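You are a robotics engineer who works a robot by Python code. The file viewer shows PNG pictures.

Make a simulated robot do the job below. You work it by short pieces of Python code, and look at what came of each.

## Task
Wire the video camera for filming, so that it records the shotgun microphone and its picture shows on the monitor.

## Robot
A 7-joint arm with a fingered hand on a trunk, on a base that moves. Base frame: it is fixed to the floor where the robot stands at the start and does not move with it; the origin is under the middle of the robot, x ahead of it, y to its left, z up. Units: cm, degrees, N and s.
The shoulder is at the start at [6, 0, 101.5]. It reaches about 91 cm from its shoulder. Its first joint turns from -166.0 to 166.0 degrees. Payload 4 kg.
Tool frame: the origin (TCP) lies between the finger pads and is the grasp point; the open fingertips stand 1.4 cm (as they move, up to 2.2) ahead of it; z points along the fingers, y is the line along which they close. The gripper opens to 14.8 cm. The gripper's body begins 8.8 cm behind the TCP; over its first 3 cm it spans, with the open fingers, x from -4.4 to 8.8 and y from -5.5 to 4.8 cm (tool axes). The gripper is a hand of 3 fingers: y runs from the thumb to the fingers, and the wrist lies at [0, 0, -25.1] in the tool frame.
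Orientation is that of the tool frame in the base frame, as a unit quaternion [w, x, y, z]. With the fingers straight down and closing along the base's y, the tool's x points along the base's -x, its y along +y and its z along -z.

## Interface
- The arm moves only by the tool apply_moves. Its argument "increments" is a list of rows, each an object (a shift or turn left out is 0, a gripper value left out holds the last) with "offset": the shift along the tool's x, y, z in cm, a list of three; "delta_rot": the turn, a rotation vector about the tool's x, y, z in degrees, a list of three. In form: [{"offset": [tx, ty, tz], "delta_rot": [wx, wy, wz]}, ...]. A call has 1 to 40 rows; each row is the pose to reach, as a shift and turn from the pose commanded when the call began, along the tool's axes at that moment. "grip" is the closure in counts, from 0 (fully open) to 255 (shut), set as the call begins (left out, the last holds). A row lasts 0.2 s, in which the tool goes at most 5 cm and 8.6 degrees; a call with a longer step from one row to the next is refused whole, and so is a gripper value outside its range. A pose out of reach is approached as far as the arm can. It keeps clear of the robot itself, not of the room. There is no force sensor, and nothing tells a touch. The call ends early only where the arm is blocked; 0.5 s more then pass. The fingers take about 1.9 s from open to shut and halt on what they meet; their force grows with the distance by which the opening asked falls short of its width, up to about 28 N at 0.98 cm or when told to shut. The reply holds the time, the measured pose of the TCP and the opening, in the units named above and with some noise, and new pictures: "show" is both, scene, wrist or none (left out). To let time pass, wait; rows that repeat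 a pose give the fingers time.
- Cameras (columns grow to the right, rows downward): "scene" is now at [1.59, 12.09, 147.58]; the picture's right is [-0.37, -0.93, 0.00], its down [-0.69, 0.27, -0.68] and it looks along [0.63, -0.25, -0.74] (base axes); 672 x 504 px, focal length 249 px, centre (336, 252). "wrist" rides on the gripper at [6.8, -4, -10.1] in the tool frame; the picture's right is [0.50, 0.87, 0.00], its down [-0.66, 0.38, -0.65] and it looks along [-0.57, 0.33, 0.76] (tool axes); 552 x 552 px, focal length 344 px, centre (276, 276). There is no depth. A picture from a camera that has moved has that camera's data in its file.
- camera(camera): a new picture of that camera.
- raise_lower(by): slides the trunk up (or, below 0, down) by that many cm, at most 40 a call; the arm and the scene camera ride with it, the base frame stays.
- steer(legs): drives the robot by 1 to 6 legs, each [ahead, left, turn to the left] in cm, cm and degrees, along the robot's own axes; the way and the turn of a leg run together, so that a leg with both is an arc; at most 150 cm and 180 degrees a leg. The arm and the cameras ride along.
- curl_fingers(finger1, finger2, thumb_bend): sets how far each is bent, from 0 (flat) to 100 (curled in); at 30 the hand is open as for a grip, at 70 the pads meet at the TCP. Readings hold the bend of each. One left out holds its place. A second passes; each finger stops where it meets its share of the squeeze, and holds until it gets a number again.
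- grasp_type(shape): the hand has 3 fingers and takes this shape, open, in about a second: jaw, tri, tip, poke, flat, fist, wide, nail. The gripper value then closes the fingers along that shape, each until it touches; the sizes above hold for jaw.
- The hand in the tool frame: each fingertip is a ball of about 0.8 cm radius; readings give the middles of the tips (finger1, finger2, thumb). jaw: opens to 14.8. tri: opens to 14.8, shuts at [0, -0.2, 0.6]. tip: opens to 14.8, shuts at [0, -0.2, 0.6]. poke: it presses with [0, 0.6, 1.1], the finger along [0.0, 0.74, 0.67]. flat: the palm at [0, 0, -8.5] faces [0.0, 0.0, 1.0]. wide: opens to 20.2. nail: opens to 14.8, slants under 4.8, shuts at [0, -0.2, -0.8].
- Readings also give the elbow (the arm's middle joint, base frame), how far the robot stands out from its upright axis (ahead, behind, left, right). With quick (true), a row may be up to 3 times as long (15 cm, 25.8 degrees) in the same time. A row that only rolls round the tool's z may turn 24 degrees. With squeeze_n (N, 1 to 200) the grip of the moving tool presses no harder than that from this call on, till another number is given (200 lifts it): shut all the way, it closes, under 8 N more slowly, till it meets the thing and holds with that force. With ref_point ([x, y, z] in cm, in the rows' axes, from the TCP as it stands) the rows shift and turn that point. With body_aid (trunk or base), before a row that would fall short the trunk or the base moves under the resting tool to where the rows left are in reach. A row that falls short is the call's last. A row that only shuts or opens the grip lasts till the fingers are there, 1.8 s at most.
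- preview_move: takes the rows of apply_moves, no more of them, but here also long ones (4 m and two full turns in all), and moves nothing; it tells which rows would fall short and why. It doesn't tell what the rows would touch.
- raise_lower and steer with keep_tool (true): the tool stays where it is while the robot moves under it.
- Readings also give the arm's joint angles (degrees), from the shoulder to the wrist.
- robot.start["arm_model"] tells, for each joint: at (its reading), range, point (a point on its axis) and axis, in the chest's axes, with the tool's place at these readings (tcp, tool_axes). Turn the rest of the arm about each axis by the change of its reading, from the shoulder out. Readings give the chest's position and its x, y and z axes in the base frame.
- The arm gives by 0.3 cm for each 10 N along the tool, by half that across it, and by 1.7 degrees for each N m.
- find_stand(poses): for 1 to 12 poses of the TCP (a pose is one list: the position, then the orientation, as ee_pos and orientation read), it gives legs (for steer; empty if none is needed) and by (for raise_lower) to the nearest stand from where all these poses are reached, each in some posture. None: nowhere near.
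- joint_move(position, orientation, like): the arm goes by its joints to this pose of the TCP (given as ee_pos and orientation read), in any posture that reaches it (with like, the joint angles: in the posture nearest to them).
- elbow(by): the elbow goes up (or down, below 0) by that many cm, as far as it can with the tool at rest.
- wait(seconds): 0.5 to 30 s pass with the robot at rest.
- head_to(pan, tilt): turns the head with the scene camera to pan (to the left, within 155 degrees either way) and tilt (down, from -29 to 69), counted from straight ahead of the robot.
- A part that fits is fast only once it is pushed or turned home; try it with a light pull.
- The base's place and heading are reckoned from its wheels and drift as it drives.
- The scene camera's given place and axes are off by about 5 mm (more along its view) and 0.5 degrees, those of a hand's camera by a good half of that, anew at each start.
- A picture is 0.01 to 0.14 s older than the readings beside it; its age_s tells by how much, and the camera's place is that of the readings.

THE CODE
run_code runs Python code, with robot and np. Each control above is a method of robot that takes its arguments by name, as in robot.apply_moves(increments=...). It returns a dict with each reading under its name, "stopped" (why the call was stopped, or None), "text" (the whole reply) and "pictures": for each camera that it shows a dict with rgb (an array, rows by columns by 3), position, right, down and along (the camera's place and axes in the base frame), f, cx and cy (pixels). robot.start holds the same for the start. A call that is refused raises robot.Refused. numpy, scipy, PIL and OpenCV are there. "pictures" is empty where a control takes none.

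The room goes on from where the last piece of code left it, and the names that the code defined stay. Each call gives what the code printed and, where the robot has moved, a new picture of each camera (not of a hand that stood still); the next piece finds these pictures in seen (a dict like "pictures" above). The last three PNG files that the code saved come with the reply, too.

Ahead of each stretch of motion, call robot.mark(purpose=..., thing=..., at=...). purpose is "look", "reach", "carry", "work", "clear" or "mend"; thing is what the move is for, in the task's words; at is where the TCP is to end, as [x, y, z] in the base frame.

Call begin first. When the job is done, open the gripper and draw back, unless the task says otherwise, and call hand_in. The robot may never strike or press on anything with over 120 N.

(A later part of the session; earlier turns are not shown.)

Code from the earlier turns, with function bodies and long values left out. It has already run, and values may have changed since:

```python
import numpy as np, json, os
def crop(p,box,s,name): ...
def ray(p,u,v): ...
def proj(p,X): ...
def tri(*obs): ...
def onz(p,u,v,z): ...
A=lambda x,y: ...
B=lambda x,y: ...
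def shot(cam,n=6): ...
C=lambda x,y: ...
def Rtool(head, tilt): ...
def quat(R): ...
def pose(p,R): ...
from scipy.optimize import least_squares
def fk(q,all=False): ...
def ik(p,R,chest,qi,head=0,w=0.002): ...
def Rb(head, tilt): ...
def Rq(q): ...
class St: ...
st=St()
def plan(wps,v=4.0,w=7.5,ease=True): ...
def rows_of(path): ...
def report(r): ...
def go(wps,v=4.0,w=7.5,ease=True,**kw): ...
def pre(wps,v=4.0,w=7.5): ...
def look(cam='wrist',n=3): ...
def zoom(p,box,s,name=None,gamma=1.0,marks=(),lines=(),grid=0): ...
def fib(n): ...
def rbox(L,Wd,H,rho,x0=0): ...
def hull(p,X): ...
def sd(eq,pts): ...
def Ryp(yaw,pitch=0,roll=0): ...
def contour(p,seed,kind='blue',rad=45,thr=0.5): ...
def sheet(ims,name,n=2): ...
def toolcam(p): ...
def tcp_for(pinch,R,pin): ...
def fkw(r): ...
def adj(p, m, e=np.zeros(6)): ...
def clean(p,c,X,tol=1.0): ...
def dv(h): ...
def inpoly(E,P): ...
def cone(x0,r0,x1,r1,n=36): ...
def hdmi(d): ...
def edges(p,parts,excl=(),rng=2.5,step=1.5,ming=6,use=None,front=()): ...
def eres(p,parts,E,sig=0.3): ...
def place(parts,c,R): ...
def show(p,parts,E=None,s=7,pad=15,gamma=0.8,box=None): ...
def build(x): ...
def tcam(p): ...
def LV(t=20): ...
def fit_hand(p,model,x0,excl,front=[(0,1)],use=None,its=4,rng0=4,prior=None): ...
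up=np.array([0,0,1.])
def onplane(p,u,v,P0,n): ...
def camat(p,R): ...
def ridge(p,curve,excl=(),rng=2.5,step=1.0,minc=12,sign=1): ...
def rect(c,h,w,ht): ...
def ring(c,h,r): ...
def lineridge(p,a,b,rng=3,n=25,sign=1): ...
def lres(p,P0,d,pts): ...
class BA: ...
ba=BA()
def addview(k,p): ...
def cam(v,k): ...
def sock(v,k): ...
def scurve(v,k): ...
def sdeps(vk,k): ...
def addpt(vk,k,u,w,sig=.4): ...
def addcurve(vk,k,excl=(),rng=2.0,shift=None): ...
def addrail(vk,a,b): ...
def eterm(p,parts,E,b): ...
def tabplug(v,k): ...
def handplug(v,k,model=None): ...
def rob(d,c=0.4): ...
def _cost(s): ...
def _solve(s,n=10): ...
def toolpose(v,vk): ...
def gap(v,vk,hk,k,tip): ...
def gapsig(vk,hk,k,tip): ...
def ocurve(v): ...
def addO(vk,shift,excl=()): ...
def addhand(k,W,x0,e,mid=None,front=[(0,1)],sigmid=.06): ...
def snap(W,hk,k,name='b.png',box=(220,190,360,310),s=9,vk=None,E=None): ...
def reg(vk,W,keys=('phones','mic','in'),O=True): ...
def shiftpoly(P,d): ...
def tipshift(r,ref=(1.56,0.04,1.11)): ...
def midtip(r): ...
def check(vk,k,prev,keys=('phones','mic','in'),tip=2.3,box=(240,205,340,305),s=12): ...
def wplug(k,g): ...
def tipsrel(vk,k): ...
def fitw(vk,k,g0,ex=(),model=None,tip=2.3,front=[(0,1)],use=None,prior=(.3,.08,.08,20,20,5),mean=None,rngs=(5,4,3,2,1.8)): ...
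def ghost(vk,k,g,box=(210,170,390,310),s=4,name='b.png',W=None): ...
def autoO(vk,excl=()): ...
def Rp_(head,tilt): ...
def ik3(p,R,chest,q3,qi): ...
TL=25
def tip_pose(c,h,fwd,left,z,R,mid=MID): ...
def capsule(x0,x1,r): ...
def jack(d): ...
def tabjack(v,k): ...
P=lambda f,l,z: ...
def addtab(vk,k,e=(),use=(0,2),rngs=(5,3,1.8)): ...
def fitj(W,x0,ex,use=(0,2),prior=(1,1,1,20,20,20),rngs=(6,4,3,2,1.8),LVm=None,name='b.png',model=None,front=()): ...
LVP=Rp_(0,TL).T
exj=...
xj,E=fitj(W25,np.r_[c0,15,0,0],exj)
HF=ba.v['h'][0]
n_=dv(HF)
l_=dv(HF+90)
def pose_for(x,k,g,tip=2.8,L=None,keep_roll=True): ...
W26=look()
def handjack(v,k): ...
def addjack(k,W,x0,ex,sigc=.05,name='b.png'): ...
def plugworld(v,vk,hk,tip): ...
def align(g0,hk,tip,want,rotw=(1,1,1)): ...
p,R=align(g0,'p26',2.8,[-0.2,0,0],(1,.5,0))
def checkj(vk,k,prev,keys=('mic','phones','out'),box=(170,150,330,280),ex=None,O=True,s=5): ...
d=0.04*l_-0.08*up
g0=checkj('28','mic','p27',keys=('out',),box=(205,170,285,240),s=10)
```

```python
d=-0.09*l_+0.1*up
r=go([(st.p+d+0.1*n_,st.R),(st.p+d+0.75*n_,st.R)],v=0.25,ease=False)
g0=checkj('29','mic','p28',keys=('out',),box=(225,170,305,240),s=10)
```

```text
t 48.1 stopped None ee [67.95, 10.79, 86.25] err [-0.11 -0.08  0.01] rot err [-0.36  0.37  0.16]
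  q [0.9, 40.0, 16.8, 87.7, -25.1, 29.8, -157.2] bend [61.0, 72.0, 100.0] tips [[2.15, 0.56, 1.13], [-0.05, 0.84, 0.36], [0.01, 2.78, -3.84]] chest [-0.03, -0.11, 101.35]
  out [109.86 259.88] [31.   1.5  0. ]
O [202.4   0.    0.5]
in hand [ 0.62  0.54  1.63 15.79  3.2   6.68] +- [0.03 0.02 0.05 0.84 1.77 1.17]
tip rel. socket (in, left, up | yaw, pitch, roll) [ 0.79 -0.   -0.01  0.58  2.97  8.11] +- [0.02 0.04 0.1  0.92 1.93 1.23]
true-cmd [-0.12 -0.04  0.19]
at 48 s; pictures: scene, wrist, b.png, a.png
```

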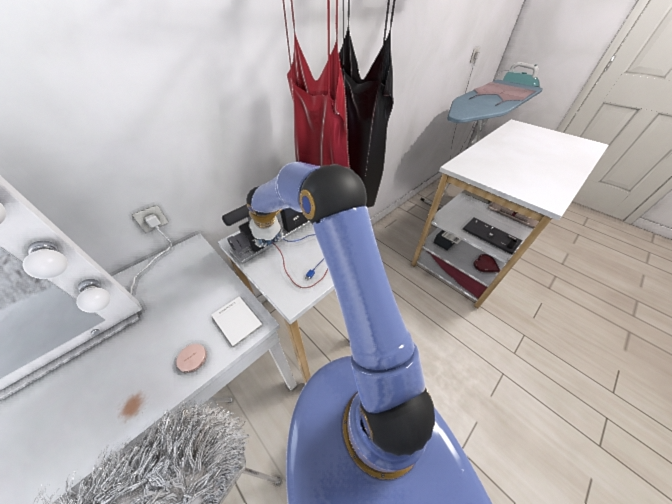

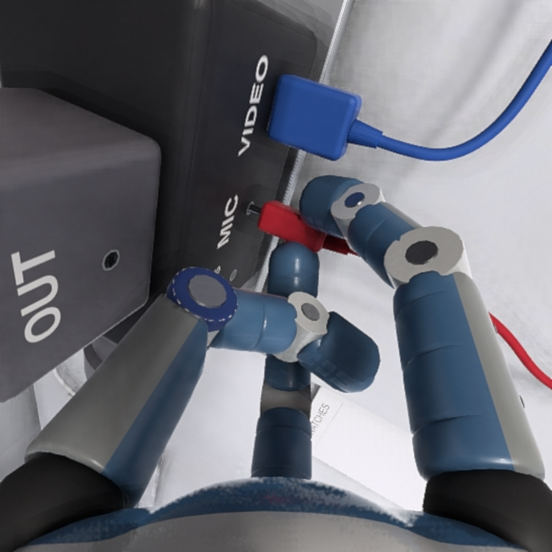

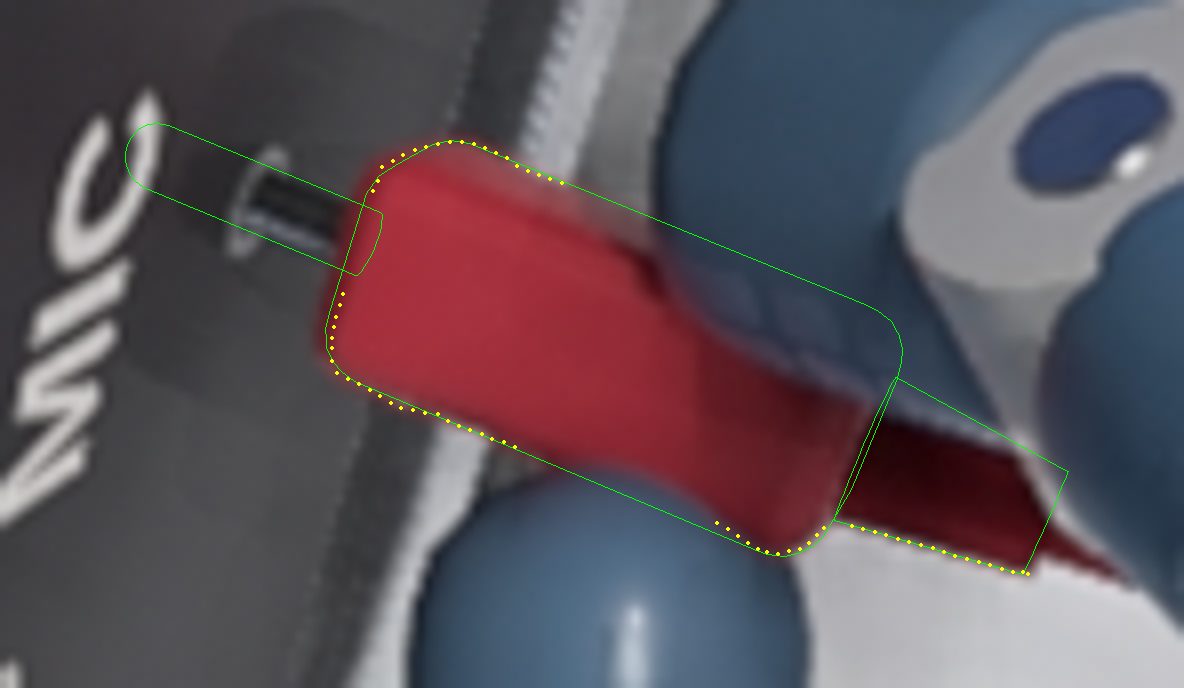

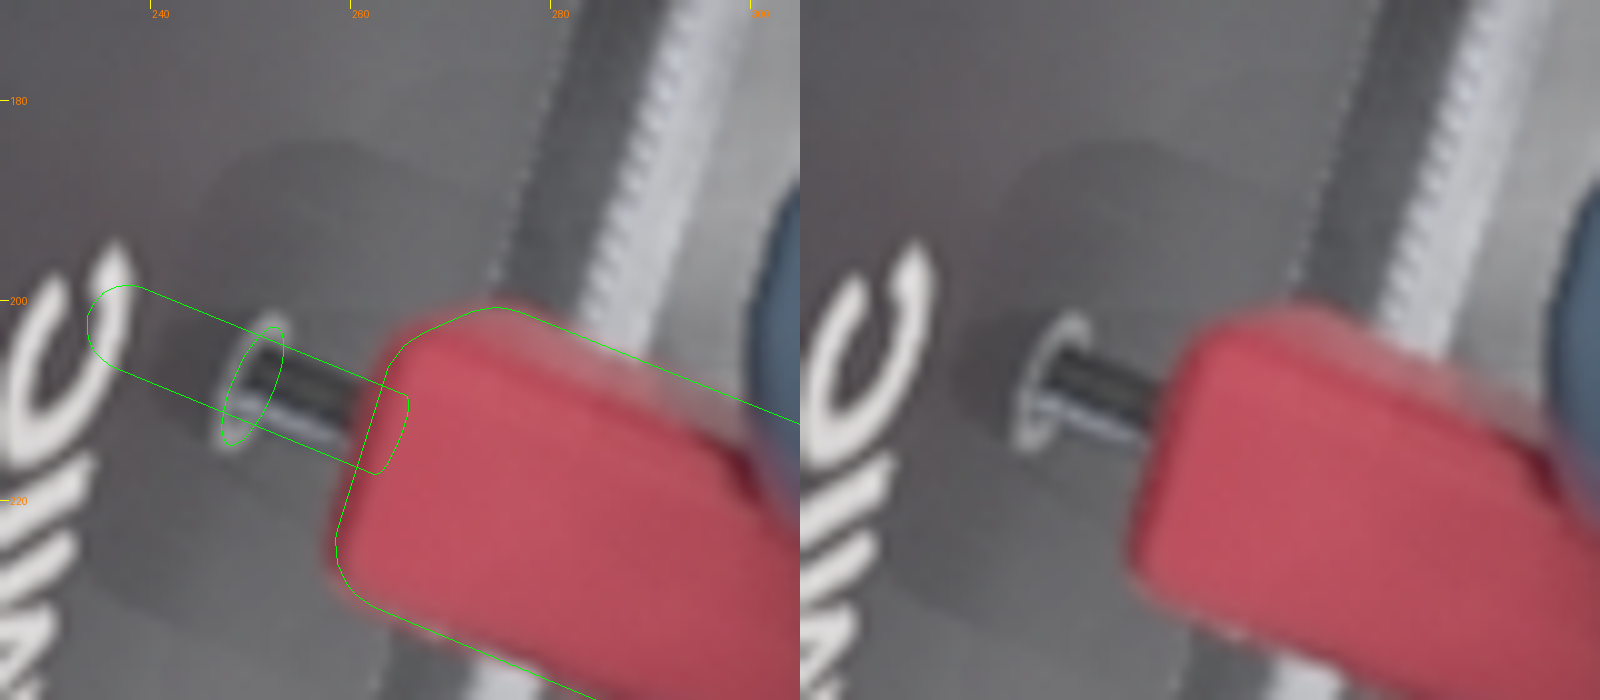

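```python
r=go([(st.p+0.85*n_,st.R)],v=0.25,ease=False)
exj2=shiftpoly(exj,(10,0))
g0=checkj('30','mic','p29',keys=('out',),box=(240,175,320,245),s=10,ex=exj2)
```

```text
t 49.4 stopped None ee [68.58, 10.95, 86.34] err [-0.26 -0.24  0.1 ] rot err [-0.08  0.23 -0.28]
  q [0.5, 41.1, 16.7, 86.0, -25.2, 30.5, -156.8] bend [60.0, 72.0, 100.0] tips [[2.34, 0.65, 1.09], [0.23, 1.31, 0.3], [0.01, 2.78, -3.84]] chest [-0.01, -0.05, 101.35]
  out [131.48 274.87] [30.5 -2.  -4. ]
O [205.5  -0.5   1. ]
in hand [ 0.97  0.54  1.2  23.75 -9.27  7.14] +- [0.06 0.04 0.11 1.1  2.22 1.38]
tip rel. socket (in, left, up | yaw, pitch, roll) [ 1.08  0.13 -0.27  7.81 -9.04  7.15] +- [0.04 0.03 0.07 0.9  1.83 1.28]
true-cmd [-0.34 -0.02  0.14]
at 49 s; pictures: scene, wrist, b.png, a.png
```

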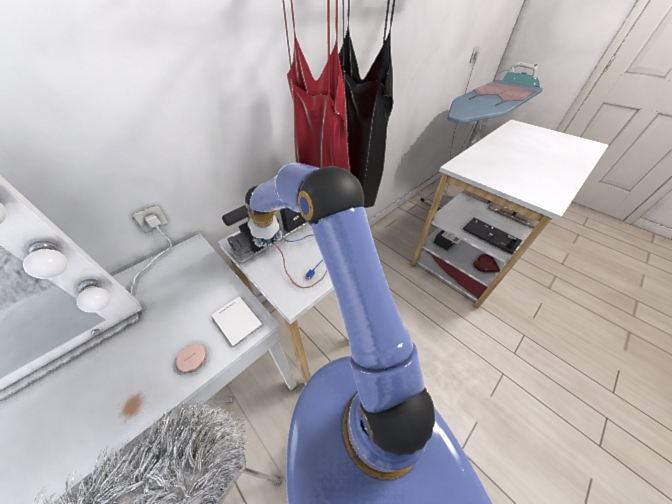

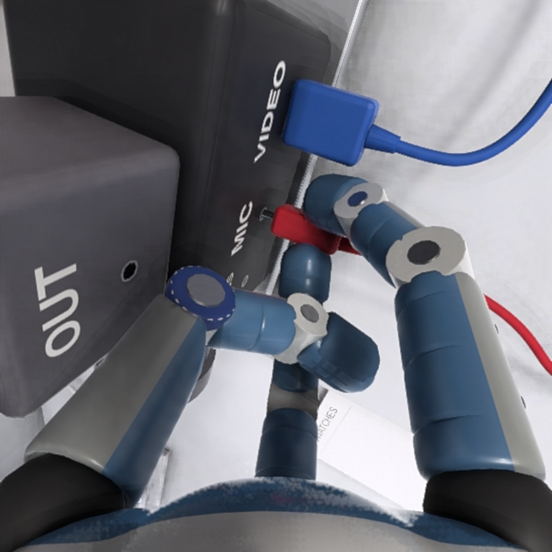

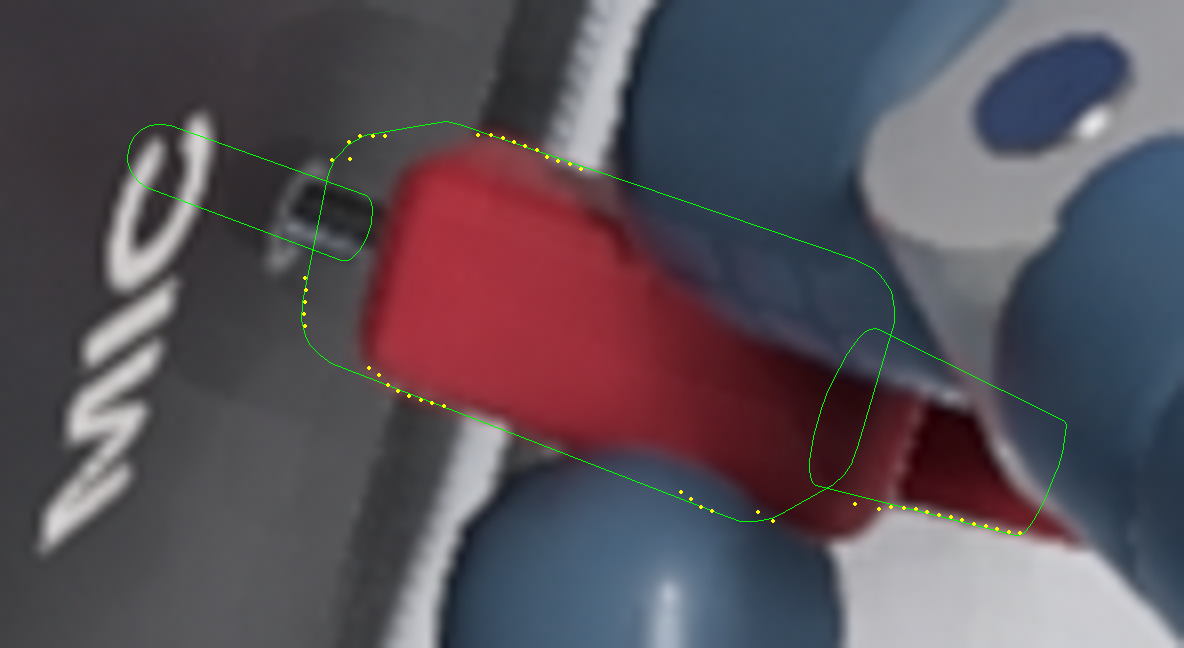

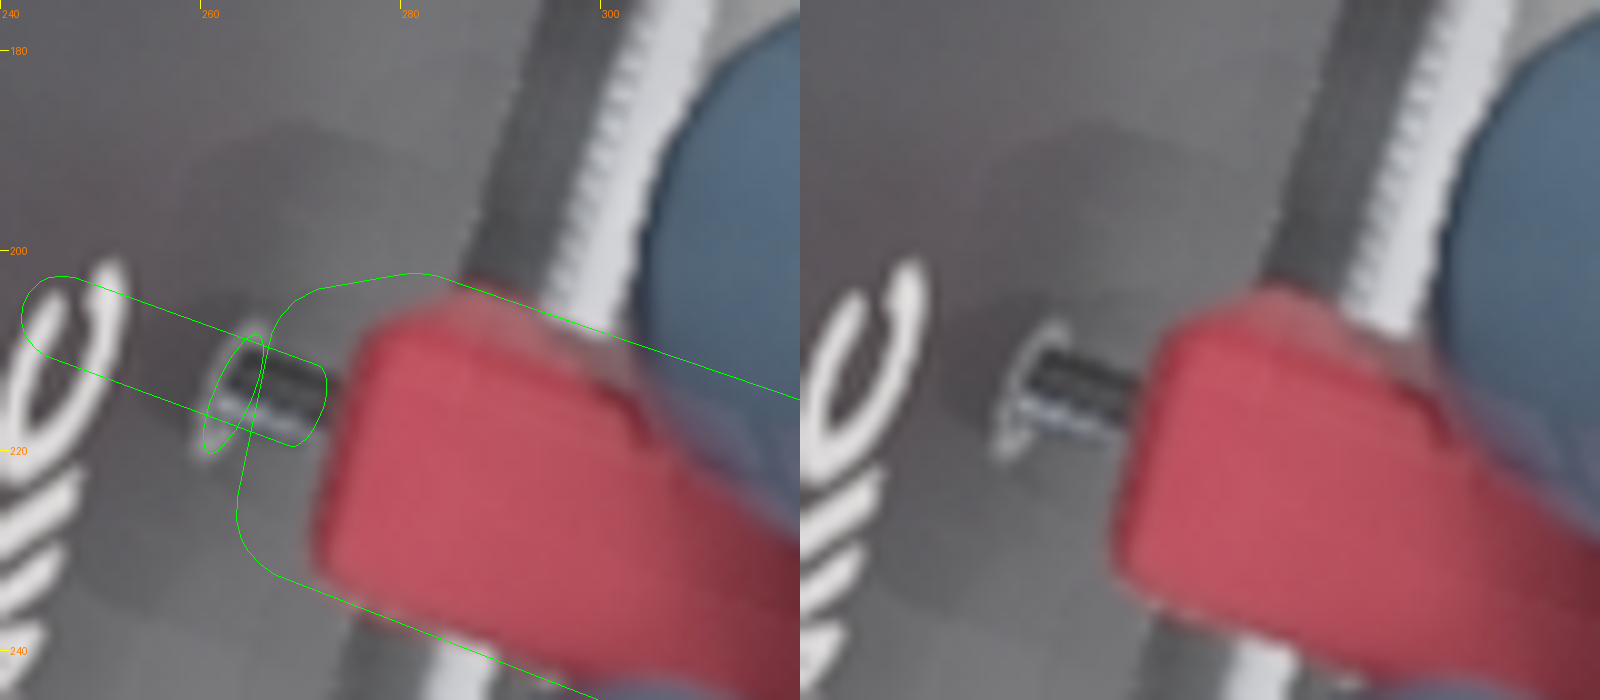

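```python
ba.terms=[t for t in ba.terms if t[0]!='p30'];ba.solve(3)
def fitwj(vk,k,g0,ex,prior=(.3,.015,.015,20,20,20),rngs=(4,3,2,1.8),name='a.png'):
    V=cam(ba.v,vk);M=jack(ba.v['J']);Rf=Ryp(HF);x=np.array(g0,float)
    def mk(g):
        Rp=Rf@Ryp(*g[3:]);return place(M,sock(ba.v,k)+Rf@np.array([0,g[1],g[2]])+Rp@[g[0]-2.8,0,0],Rp)
    m=np.array([x[0],0,0,0,0,x[5]])
    for rng in rngs:
        E=edges(V,mk(x),ex,rng=rng,ming=4,use=(0,2))
        s=least_squares(lambda g:np.r_[eterm(V,mk(g),E,ba.v['eb'][0]),(g-m)/prior],x,max_nfev=20);x=s.x
    print('depth, mouth offsets, yaw, pitch, roll',x,'+-',np.sqrt(np.diag(np.linalg.inv(s.jac.T@s.jac))))
    show(V,mk(x),E,s=9,gamma=.6,pad=12).save(name);return x
ex30=[[(299,175),(299,213),(308,226),(324,234),(345,240),(360,262),(400,275),(400,175)],[(275,262),(287,243),(308,241),(324,252),(324,290),(275,290)]]
gj=fitwj('30','mic',[.87,0,0,5,0,8],ex30)
gj29=fitwj('29','mic',[.85,0,0,1,1,8],shiftpoly(exj,(6,0)),name='b.png')
for vk in('27','28','29','30'): tipsrel(vk,'mic')
```

```text
depth, mouth offsets, yaw, pitch, roll [ 0.84 -0.04 -0.02  4.14  1.48  6.73] +- [0.01 0.01 0.01 0.71 1.49 0.79]
depth, mouth offsets, yaw, pitch, roll [ 0.78 -0.02 -0.01  0.53  3.45  8.06] +- [0.01 0.01 0.01 0.67 1.36 0.83]
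tcp [-3.34  0.72  1.24] tips [array([-3.74, -1.28,  0.19]), array([-3.55,  1.13,  0.6 ]), array([-7.36,  1.83,  3.49])]
tcp [-2.73  0.83  1.27] tips [array([-3.28, -1.17,  0.23]), array([-2.95,  1.19,  0.61]), array([-6.75,  1.95,  3.52])]
tcp [-2.04  0.67  1.5 ] tips [array([-2.64, -1.39,  0.24]), array([-2.61,  0.88,  0.81]), array([-6.06,  1.79,  3.76])]
tcp [-1.41  0.7   1.45] tips [array([-2.17, -1.51,  0.18]), array([-2.48,  0.78,  0.61]), array([-5.42,  1.85,  3.7 ])]
at 49 s; pictures: a.png, b.png
```

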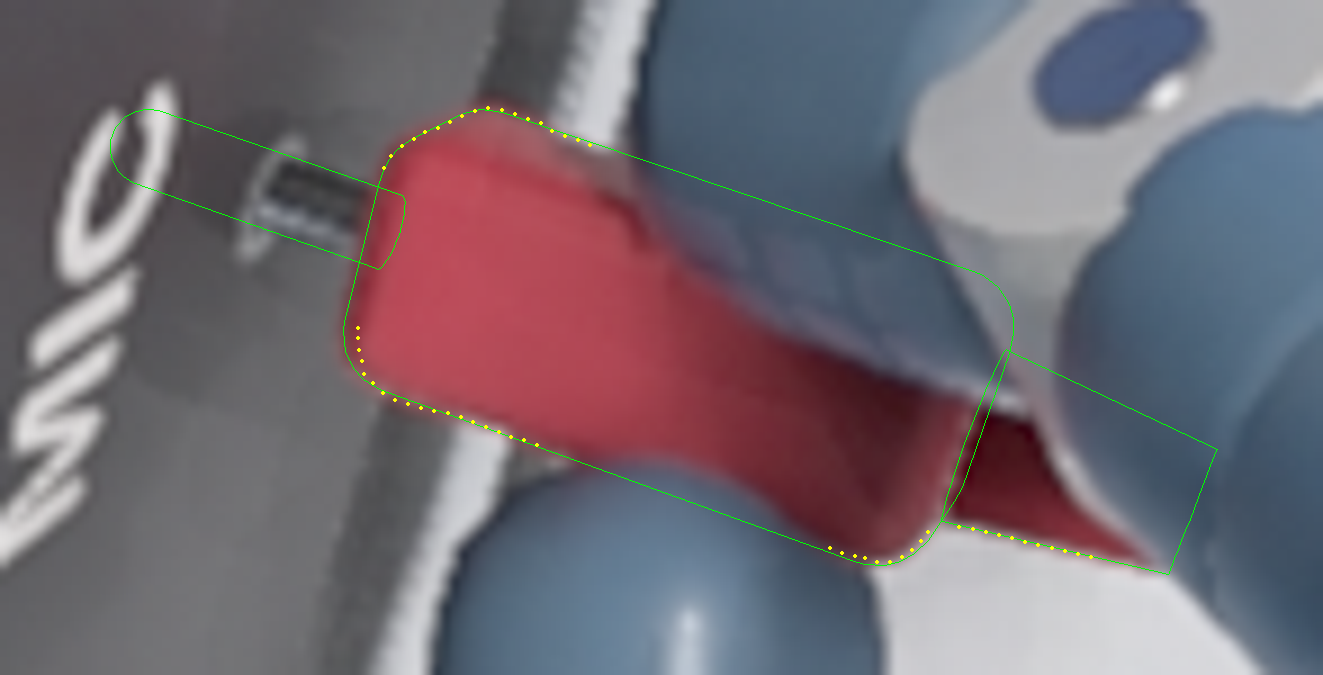

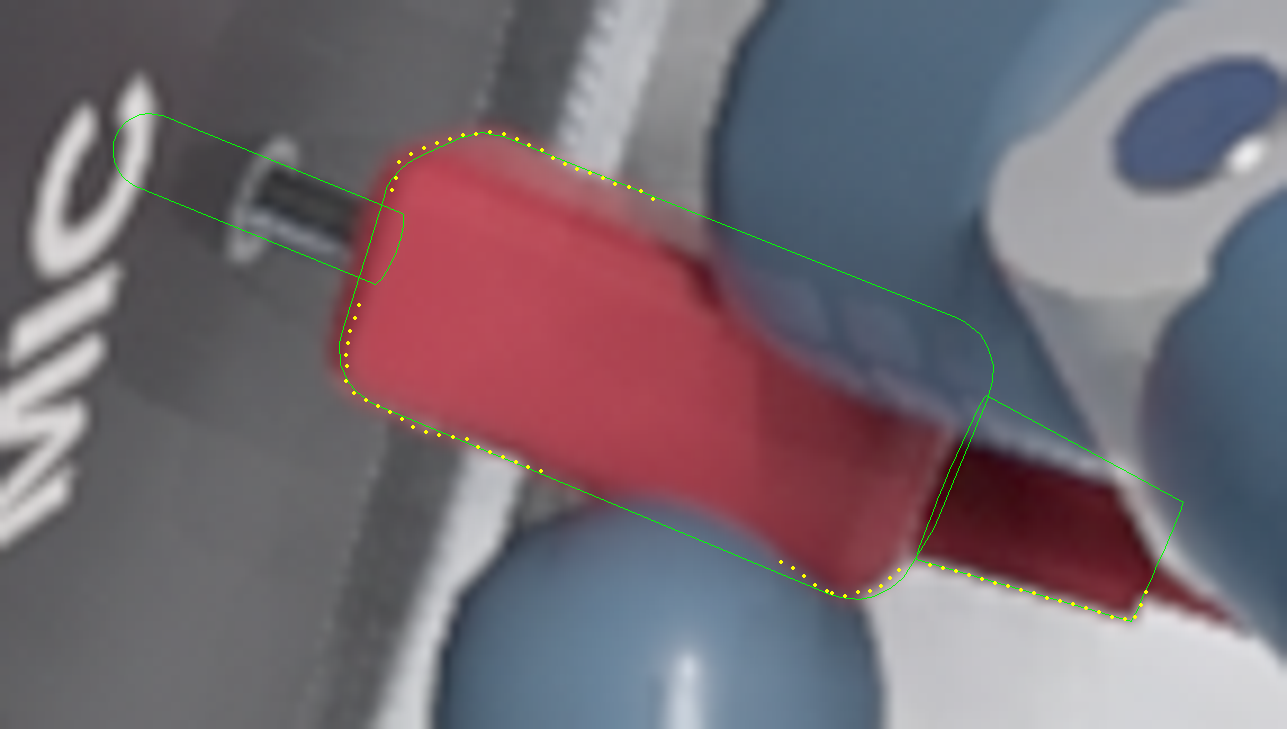

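```python
r=go([(st.p+0.38*l_,st.R)],v=0.13,ease=False)
def viewj(vk,k,keys=('out',),O=True,g=(1.4,0,0,0,0,8),box=(235,170,365,280),s=6):
    _=shot('wrist',2);W=look();globals()['W'+vk]=W;reg(vk,W,keys);ba.solve(2)
    if O: autoO(vk)
    ba.solve(3);tipsrel(vk,k);print('true-cmd',Ryp(HF).T@(toolpose(ba.v,vk)[0]-st.p))
    V=cam(ba.v,vk);Rp=Ryp(HF)@Ryp(*g[3:]);L=[hull(V,X)[0] for X in place(jack(ba.v['J']),sock(ba.v,k)+Rp@[g[0]-2.8,0,0],Rp)]
    sheet([zoom(W,box,s,gamma=.55,lines=L,grid=20),zoom(W,box,s,gamma=.55)],'c.png')
viewj('31','mic')
```

```text
t 50.2 stopped None ee [68.57, 11.09, 86.27] err [-0.13 -0.45  0.03] rot err [-0.16  0.15 -0.3 ]
  q [0.0, 41.1, 16.4, 86.0, -25.4, 30.3, -156.2] bend [60.0, 72.0, 100.0] tips [[2.34, 0.65, 1.09], [0.19, 1.21, 0.29], [0.01, 2.78, -3.84]] chest [0.03, -0.07, 101.35]
  out [133.56 267.8 ] [32.2 -3.  -1. ]
O [205.9   0.5  -1. ]
tcp [-1.32  0.9   1.39] tips [array([-2.08, -1.31,  0.12]), array([-2.3 ,  0.99,  0.6 ]), array([-5.34,  2.05,  3.63])]
true-cmd [-0.25 -0.2   0.08]
at 50 s; pictures: scene, wrist, c.png
```

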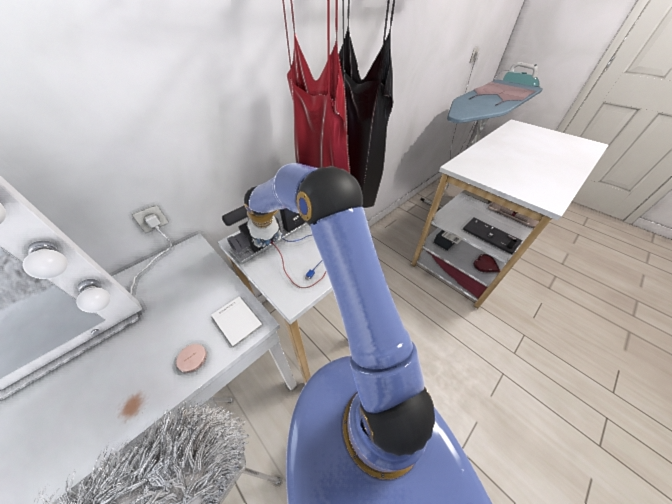

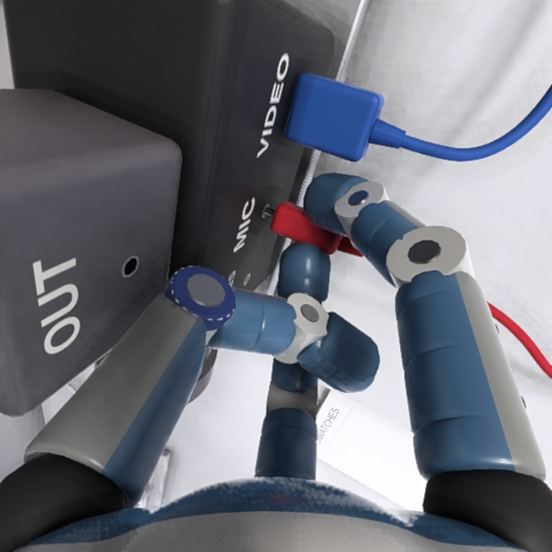

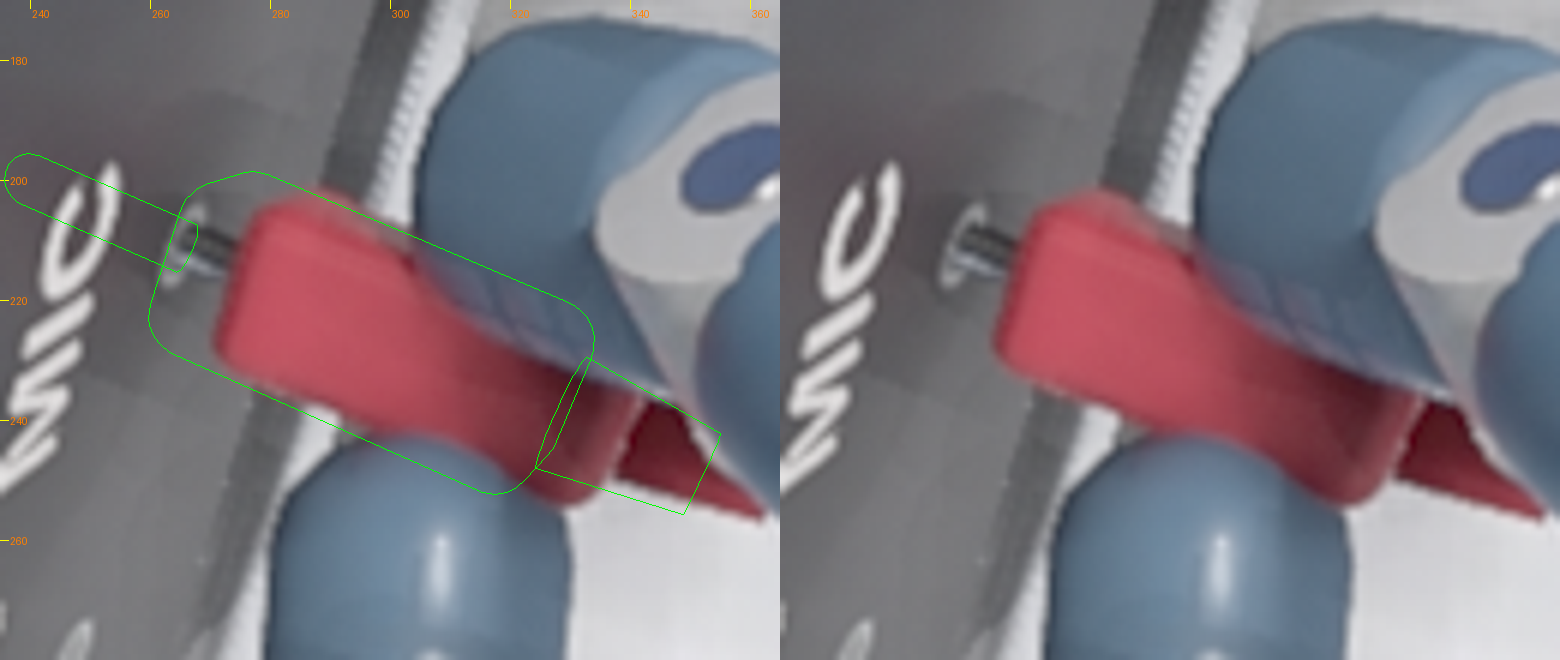

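```python
p0=st.p.copy();R0=st.R.copy();path=[]
for f,l,u in[(.08,-.12,0),(.15,-.15,-.15),(.22,-.28,-.08),(.28,-.2,.1),(.33,-.08,0),(.36,-.15,-.05)]: path.append((p0+f*n_+l*l_+u*up,R0))
def rows(path,**kw):
    r=robot.apply_moves(increments=rows_of(path),**kw);st.p,st.R=path[-1];report(r)
    if r['stopped']: print(r['text'])
    return r
r=rows(path)
viewj('32','mic')
```

```text
t 51.6 stopped None ee [68.87, 11.39, 86.38] err [-0.22 -0.14  0.19] rot err [-0.24  0.22 -0.32]
  q [0.0, 41.6, 16.6, 84.9, -25.4, 31.1, -156.4] bend [60.0, 72.0, 100.0] tips [[2.33, 0.78, 1.06], [0.25, 1.44, 0.26], [0.01, 2.78, -3.84]] chest [-0.0, -0.07, 101.35]
  out [142.97 270.  ] [29.3  0.5  2. ]
O [205.6   0.    0.5]
tcp [-1.03  0.87  1.49] tips [array([-1.91, -1.3 ,  0.19]), array([-2.23,  0.96,  0.63]), array([-5.04,  2.02,  3.74])]
true-cmd [-0.31 -0.09  0.21]
at 52 s; pictures: scene, wrist, c.png
```

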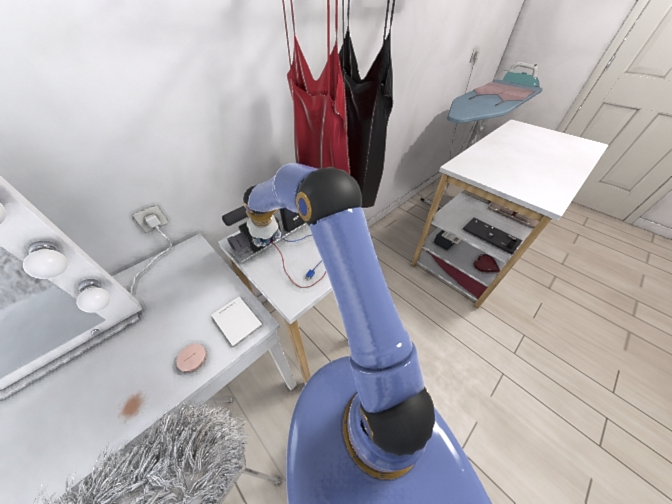

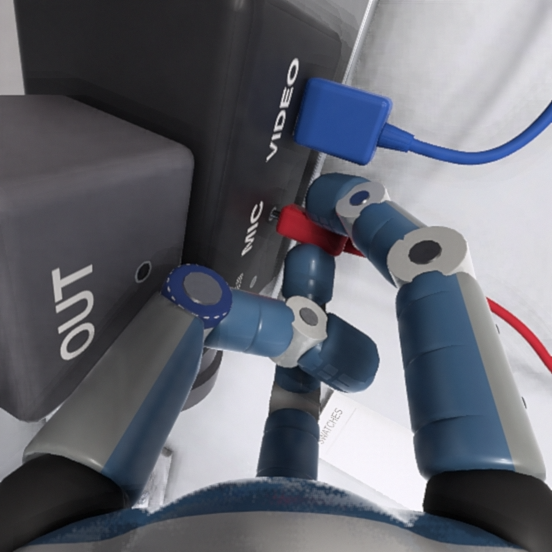

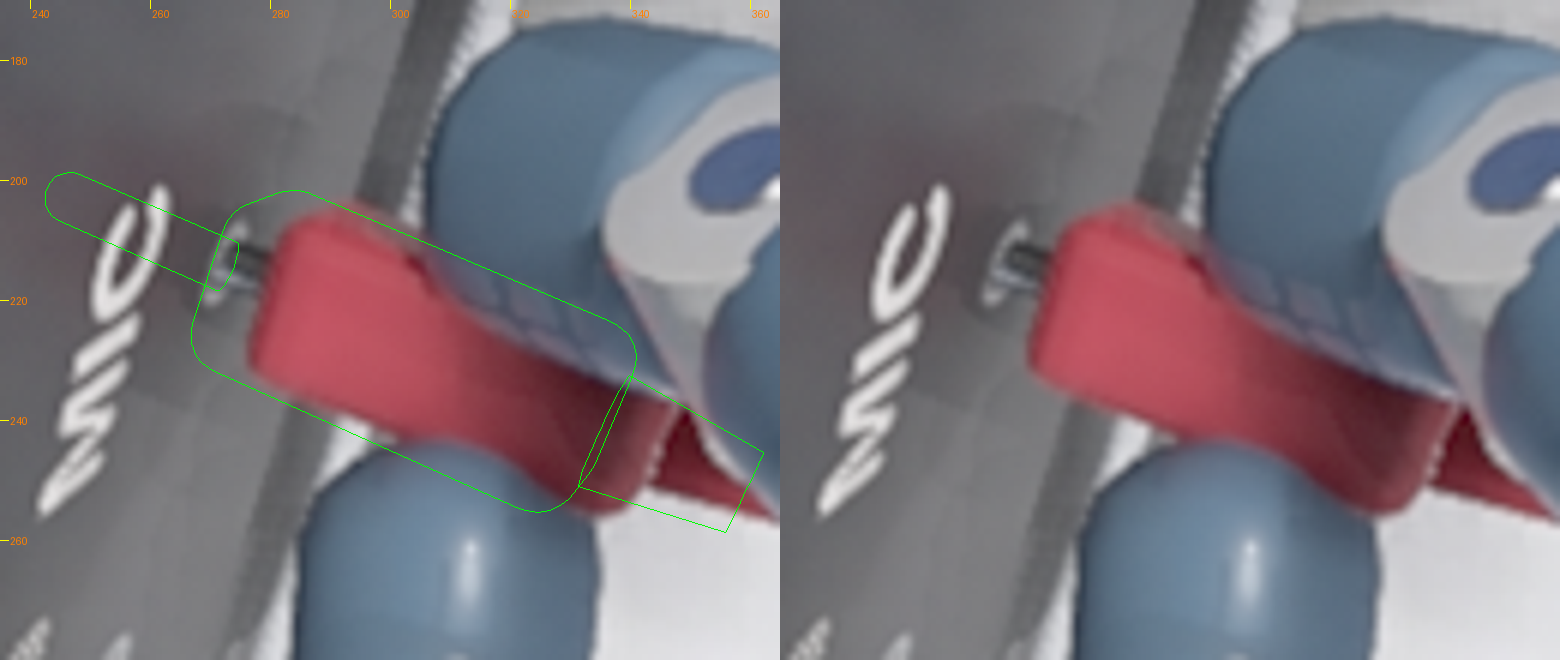

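```python
r=go([(st.p-0.75*n_+0.05*up,st.R)],v=0.4,ease=False)
r=robot.curl_fingers(finger1=60,finger2=61);report(r)
Rn=Rp_(HF,TL);pn=sock(ba.v,'mic')-3.7*n_+0.9*up-np.array([0.09,-0.03,0])
wps=[(st.p-1.4*n_,st.R),(pn,Rn)];pre(wps,v=1.2,w=5)
r=go(wps,v=1.2,w=5,ease=False)
viewj('33','mic',keys=('out','phones'),box=(190,150,370,290),s=4.3)
```

```text
t 52.3 stopped None ee [68.5, 11.22, 86.22] err [ 0.1  -0.03 -0.02] rot err [-0.08 -0.11 -0.2 ]
  q [0.4, 40.7, 16.6, 86.8, -25.5, 29.6, -156.3] bend [61.0, 72.0, 100.0] tips [[2.23, 0.55, 1.08], [0.16, 1.09, 0.23], [0.01, 2.78, -3.84]] chest [0.08, 0.03, 101.35]
t 53.5 stopped None ee [68.52, 11.2, 86.24] err [ 0.12 -0.05  0.  ] rot err [ 0.05 -0.26 -0.01]
  q [0.4, 40.7, 16.7, 86.8, -25.6, 29.5, -156.4] bend [61.0, 61.0, 100.0] tips [[2.15, 0.49, 1.2], [-1.69, 1.9, 0.46], [0.01, 2.78, -3.84]] chest [0.06, 0.02, 101.35]
every row is in reach
fingertips at the last pose, as now bent (base frame): [[67.6, 7.5, 84.5], [64.7, 10.5, 84.6], [62.8, 8.0, 88.2]]
t 55.0 stopped None ee [66.74, 9.6, 85.84] err [0.14 0.03 0.03] rot err [-0.13 -0.07  0.16]
  q [19.4, 43.8, 38.1, 90.5, -36.0, 31.9, -170.1] bend [60.0, 61.0, 100.0] tips [[2.27, 1.34, 0.63], [-2.11, 1.28, 0.61], [0.01, 2.78, -3.84]] chest [-0.05, 0.01, 101.52]
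  out [ 56.96 225.45] [38.8 -4.   0.5]
  phones [187.37 248.17] [20.6 -2.   0.5]
O [203.7  -1.    0. ]
tcp [-3.63  0.12  1.04] tips [array([-4.57, -2.15, -0.09]), array([-4.54,  2.23, -0.06]), array([-7.78,  0.1 ,  3.35])]
true-cmd [0.13 0.07 0.17]
at 55 s; pictures: scene, wrist, c.png
```

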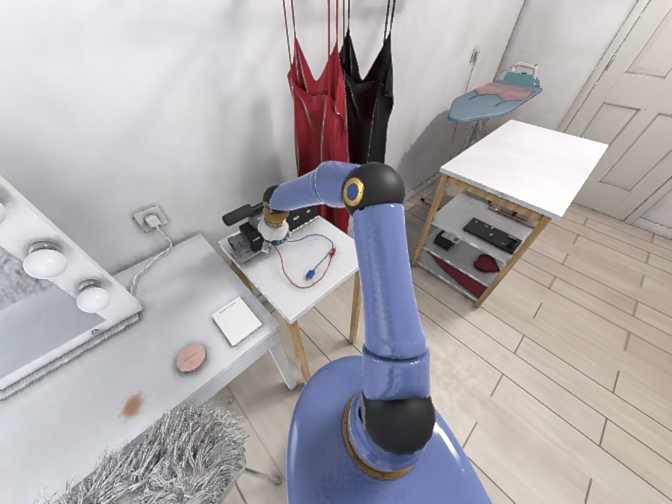

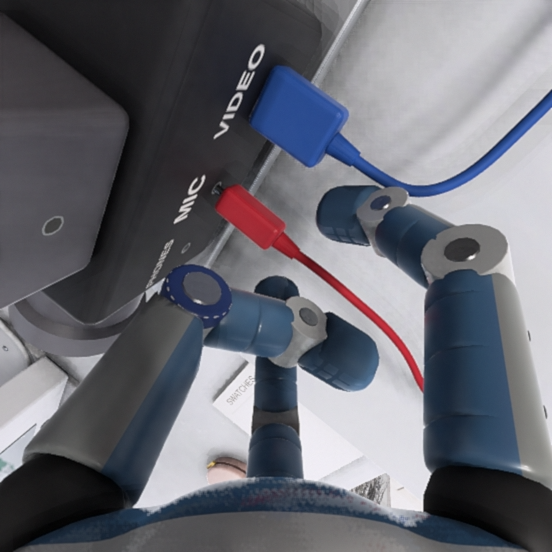

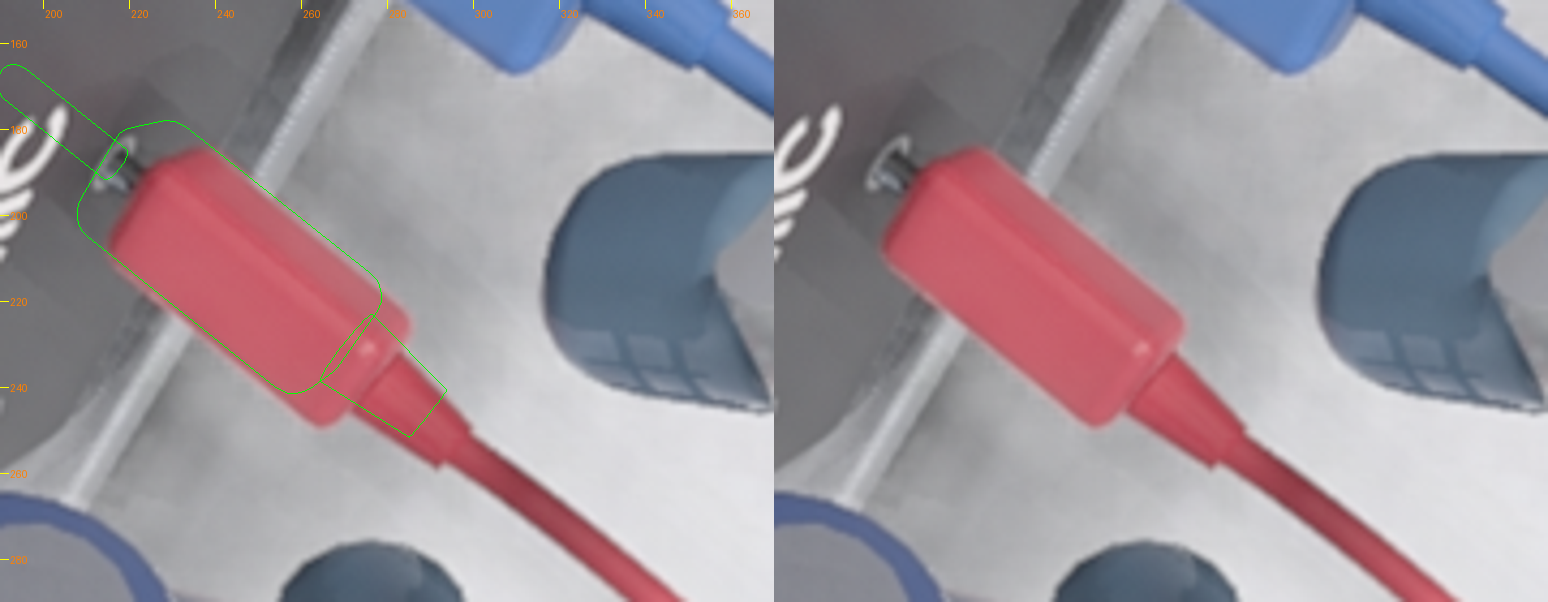

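```python
gj=fitwj('33','mic',[1.0,0,0,-1,0,8],[])
r=go([(st.p-0.22*up+0.1*n_+0.04*l_,st.R)],v=0.4,ease=False)
r=robot.curl_fingers(finger1=69.5,finger2=69.5);report(r)
viewj('34','mic',keys=('out','phones'),box=(190,150,370,290),s=4.3)
```

```text
depth, mouth offsets, yaw, pitch, roll [ 0.97  0.02  0.01 -6.25  8.91 -2.09] +- [0.01 0.01 0.01 0.52 0.87 1.52]
t 55.5 stopped None ee [66.71, 9.54, 85.65] err [ 0.04 -0.1   0.06] rot err [ 0.04 -0.02  0.1 ]
  q [20.2, 44.7, 39.6, 90.4, -38.3, 32.2, -168.4] bend [60.0, 61.0, 100.0] tips [[2.27, 1.34, 0.63], [-2.05, 1.27, 0.56], [0.01, 2.78, -3.84]] chest [-0.03, -0.04, 101.53]
t 56.7 stopped None ee [66.66, 9.51, 85.69] err [-0.01 -0.13  0.1 ] rot err [-0.14  0.1   0.07]
  q [20.3, 44.7, 39.6, 90.5, -38.3, 32.2, -168.4] bend [68.0, 68.0, 100.0] tips [[0.86, 0.55, 0.72], [-0.96, 0.46, 0.7], [0.01, 2.78, -3.84]] chest [-0.05, -0.04, 101.53]
  out [ 41.1 229.2] [40.4  3.5  1. ]
  phones [181.1  250.27] [27.9  2.   0.5]
O [211.6   2.   -0.5]
tcp [-3.67  0.09  0.85] tips [array([-3.86, -0.78, -0.04]), array([-3.8 ,  1.04,  0.02]), array([-7.8 ,  0.05,  3.17])]
true-cmd [ 0.01 -0.02  0.18]
at 57 s; pictures: scene, wrist, a.png, c.png
```

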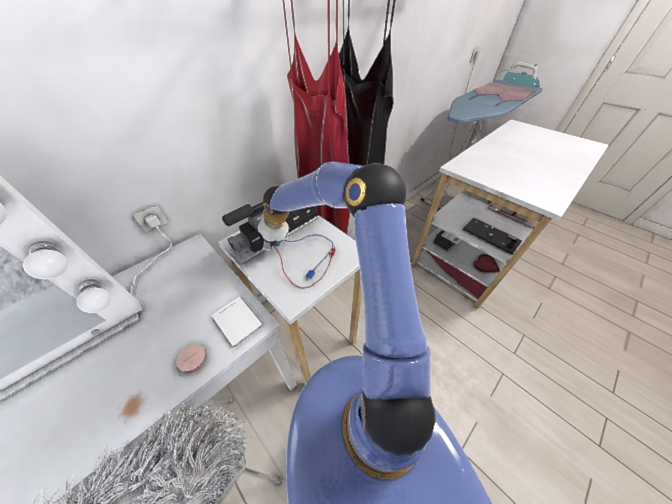

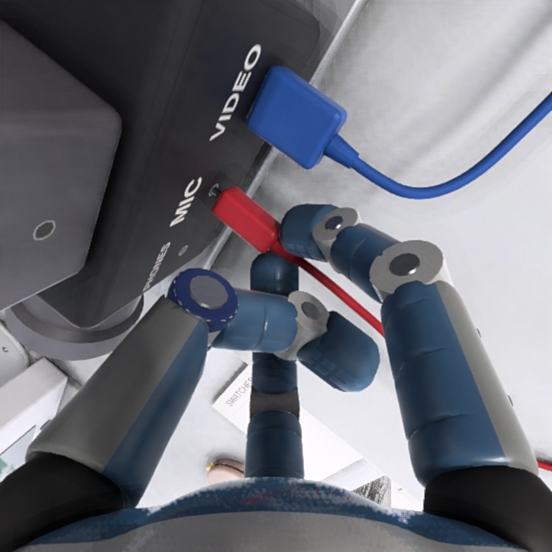

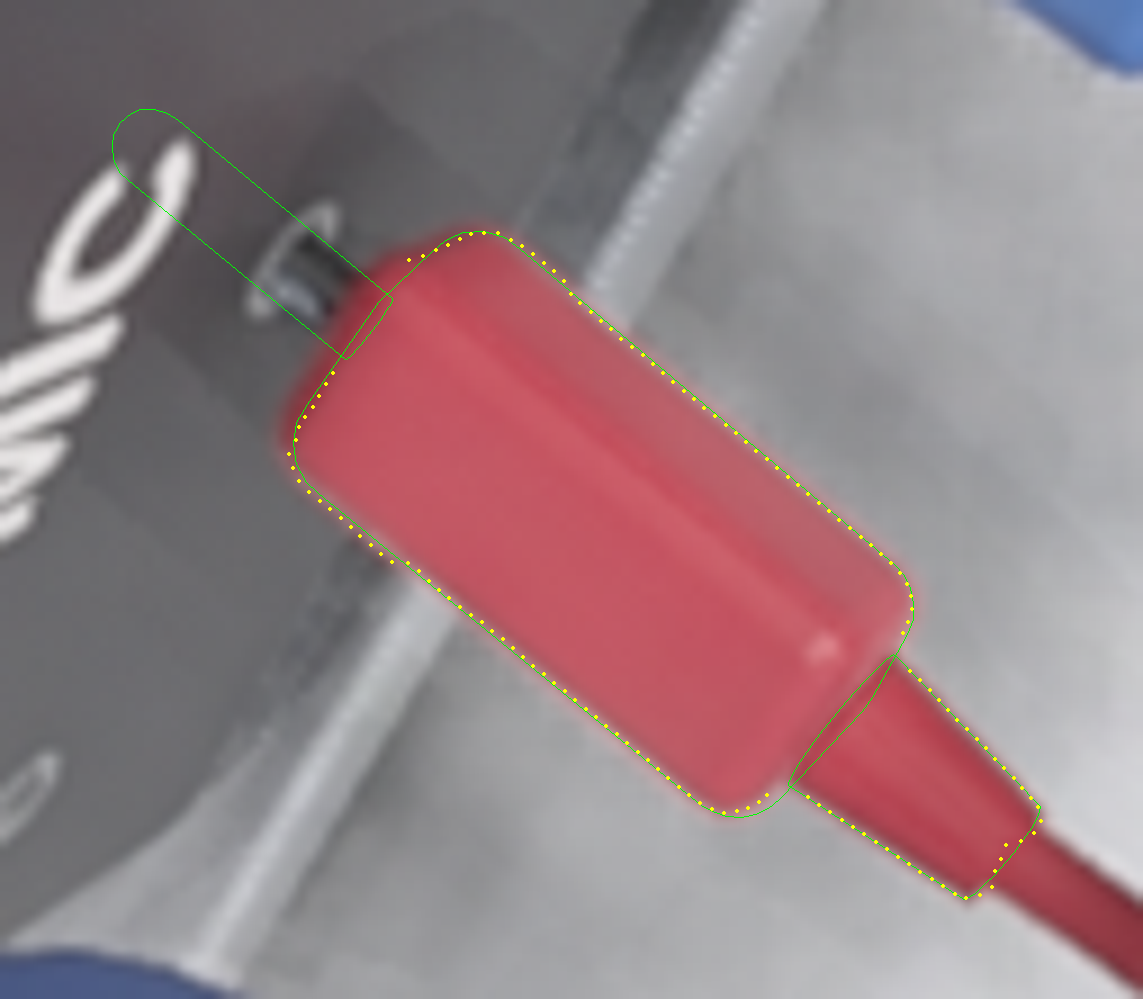

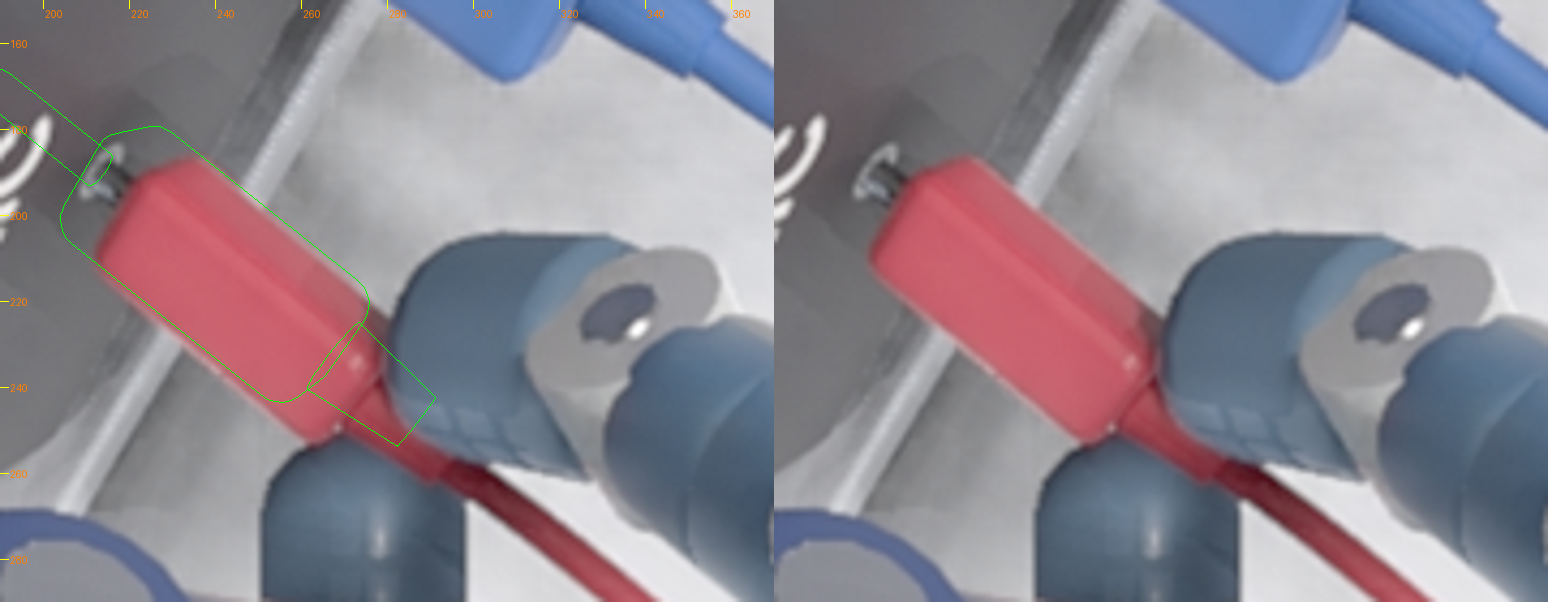

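```python
r=go([(st.p+0.3*n_-0.1*l_-0.02*up,st.R),(st.p+0.95*n_-0.1*l_-0.08*up,st.R)],v=0.2,ease=False)
viewj('35','mic',keys=('out',),box=(190,150,370,290),s=4.3)
```

```text
t 58.2 stopped None ee [67.29, 9.59, 85.46] err [-0.3  -0.31 -0.05] rot err [-0.2   0.41  0.09]
  q [22.9, 48.2, 45.4, 88.3, -45.5, 35.9, -164.3] bend [69.0, 69.0, 100.0] tips [[0.98, 0.4, 0.6], [-0.86, 0.29, 0.68], [0.06, 2.78, -3.97]] chest [0.02, -0.03, 101.47]
  out [ 48.69 254.27] [35.1  4.  -2.5]
O [193.4   1.    0. ]
tcp [-3.14  0.01  0.62] tips [array([-3.25, -0.97, -0.09]), array([-3.12,  0.87, -0.12]), array([-7.32, -0.05,  3.07])]
true-cmd [-0.41  0.    0.01]
at 58 s; pictures: scene, wrist, c.png
```

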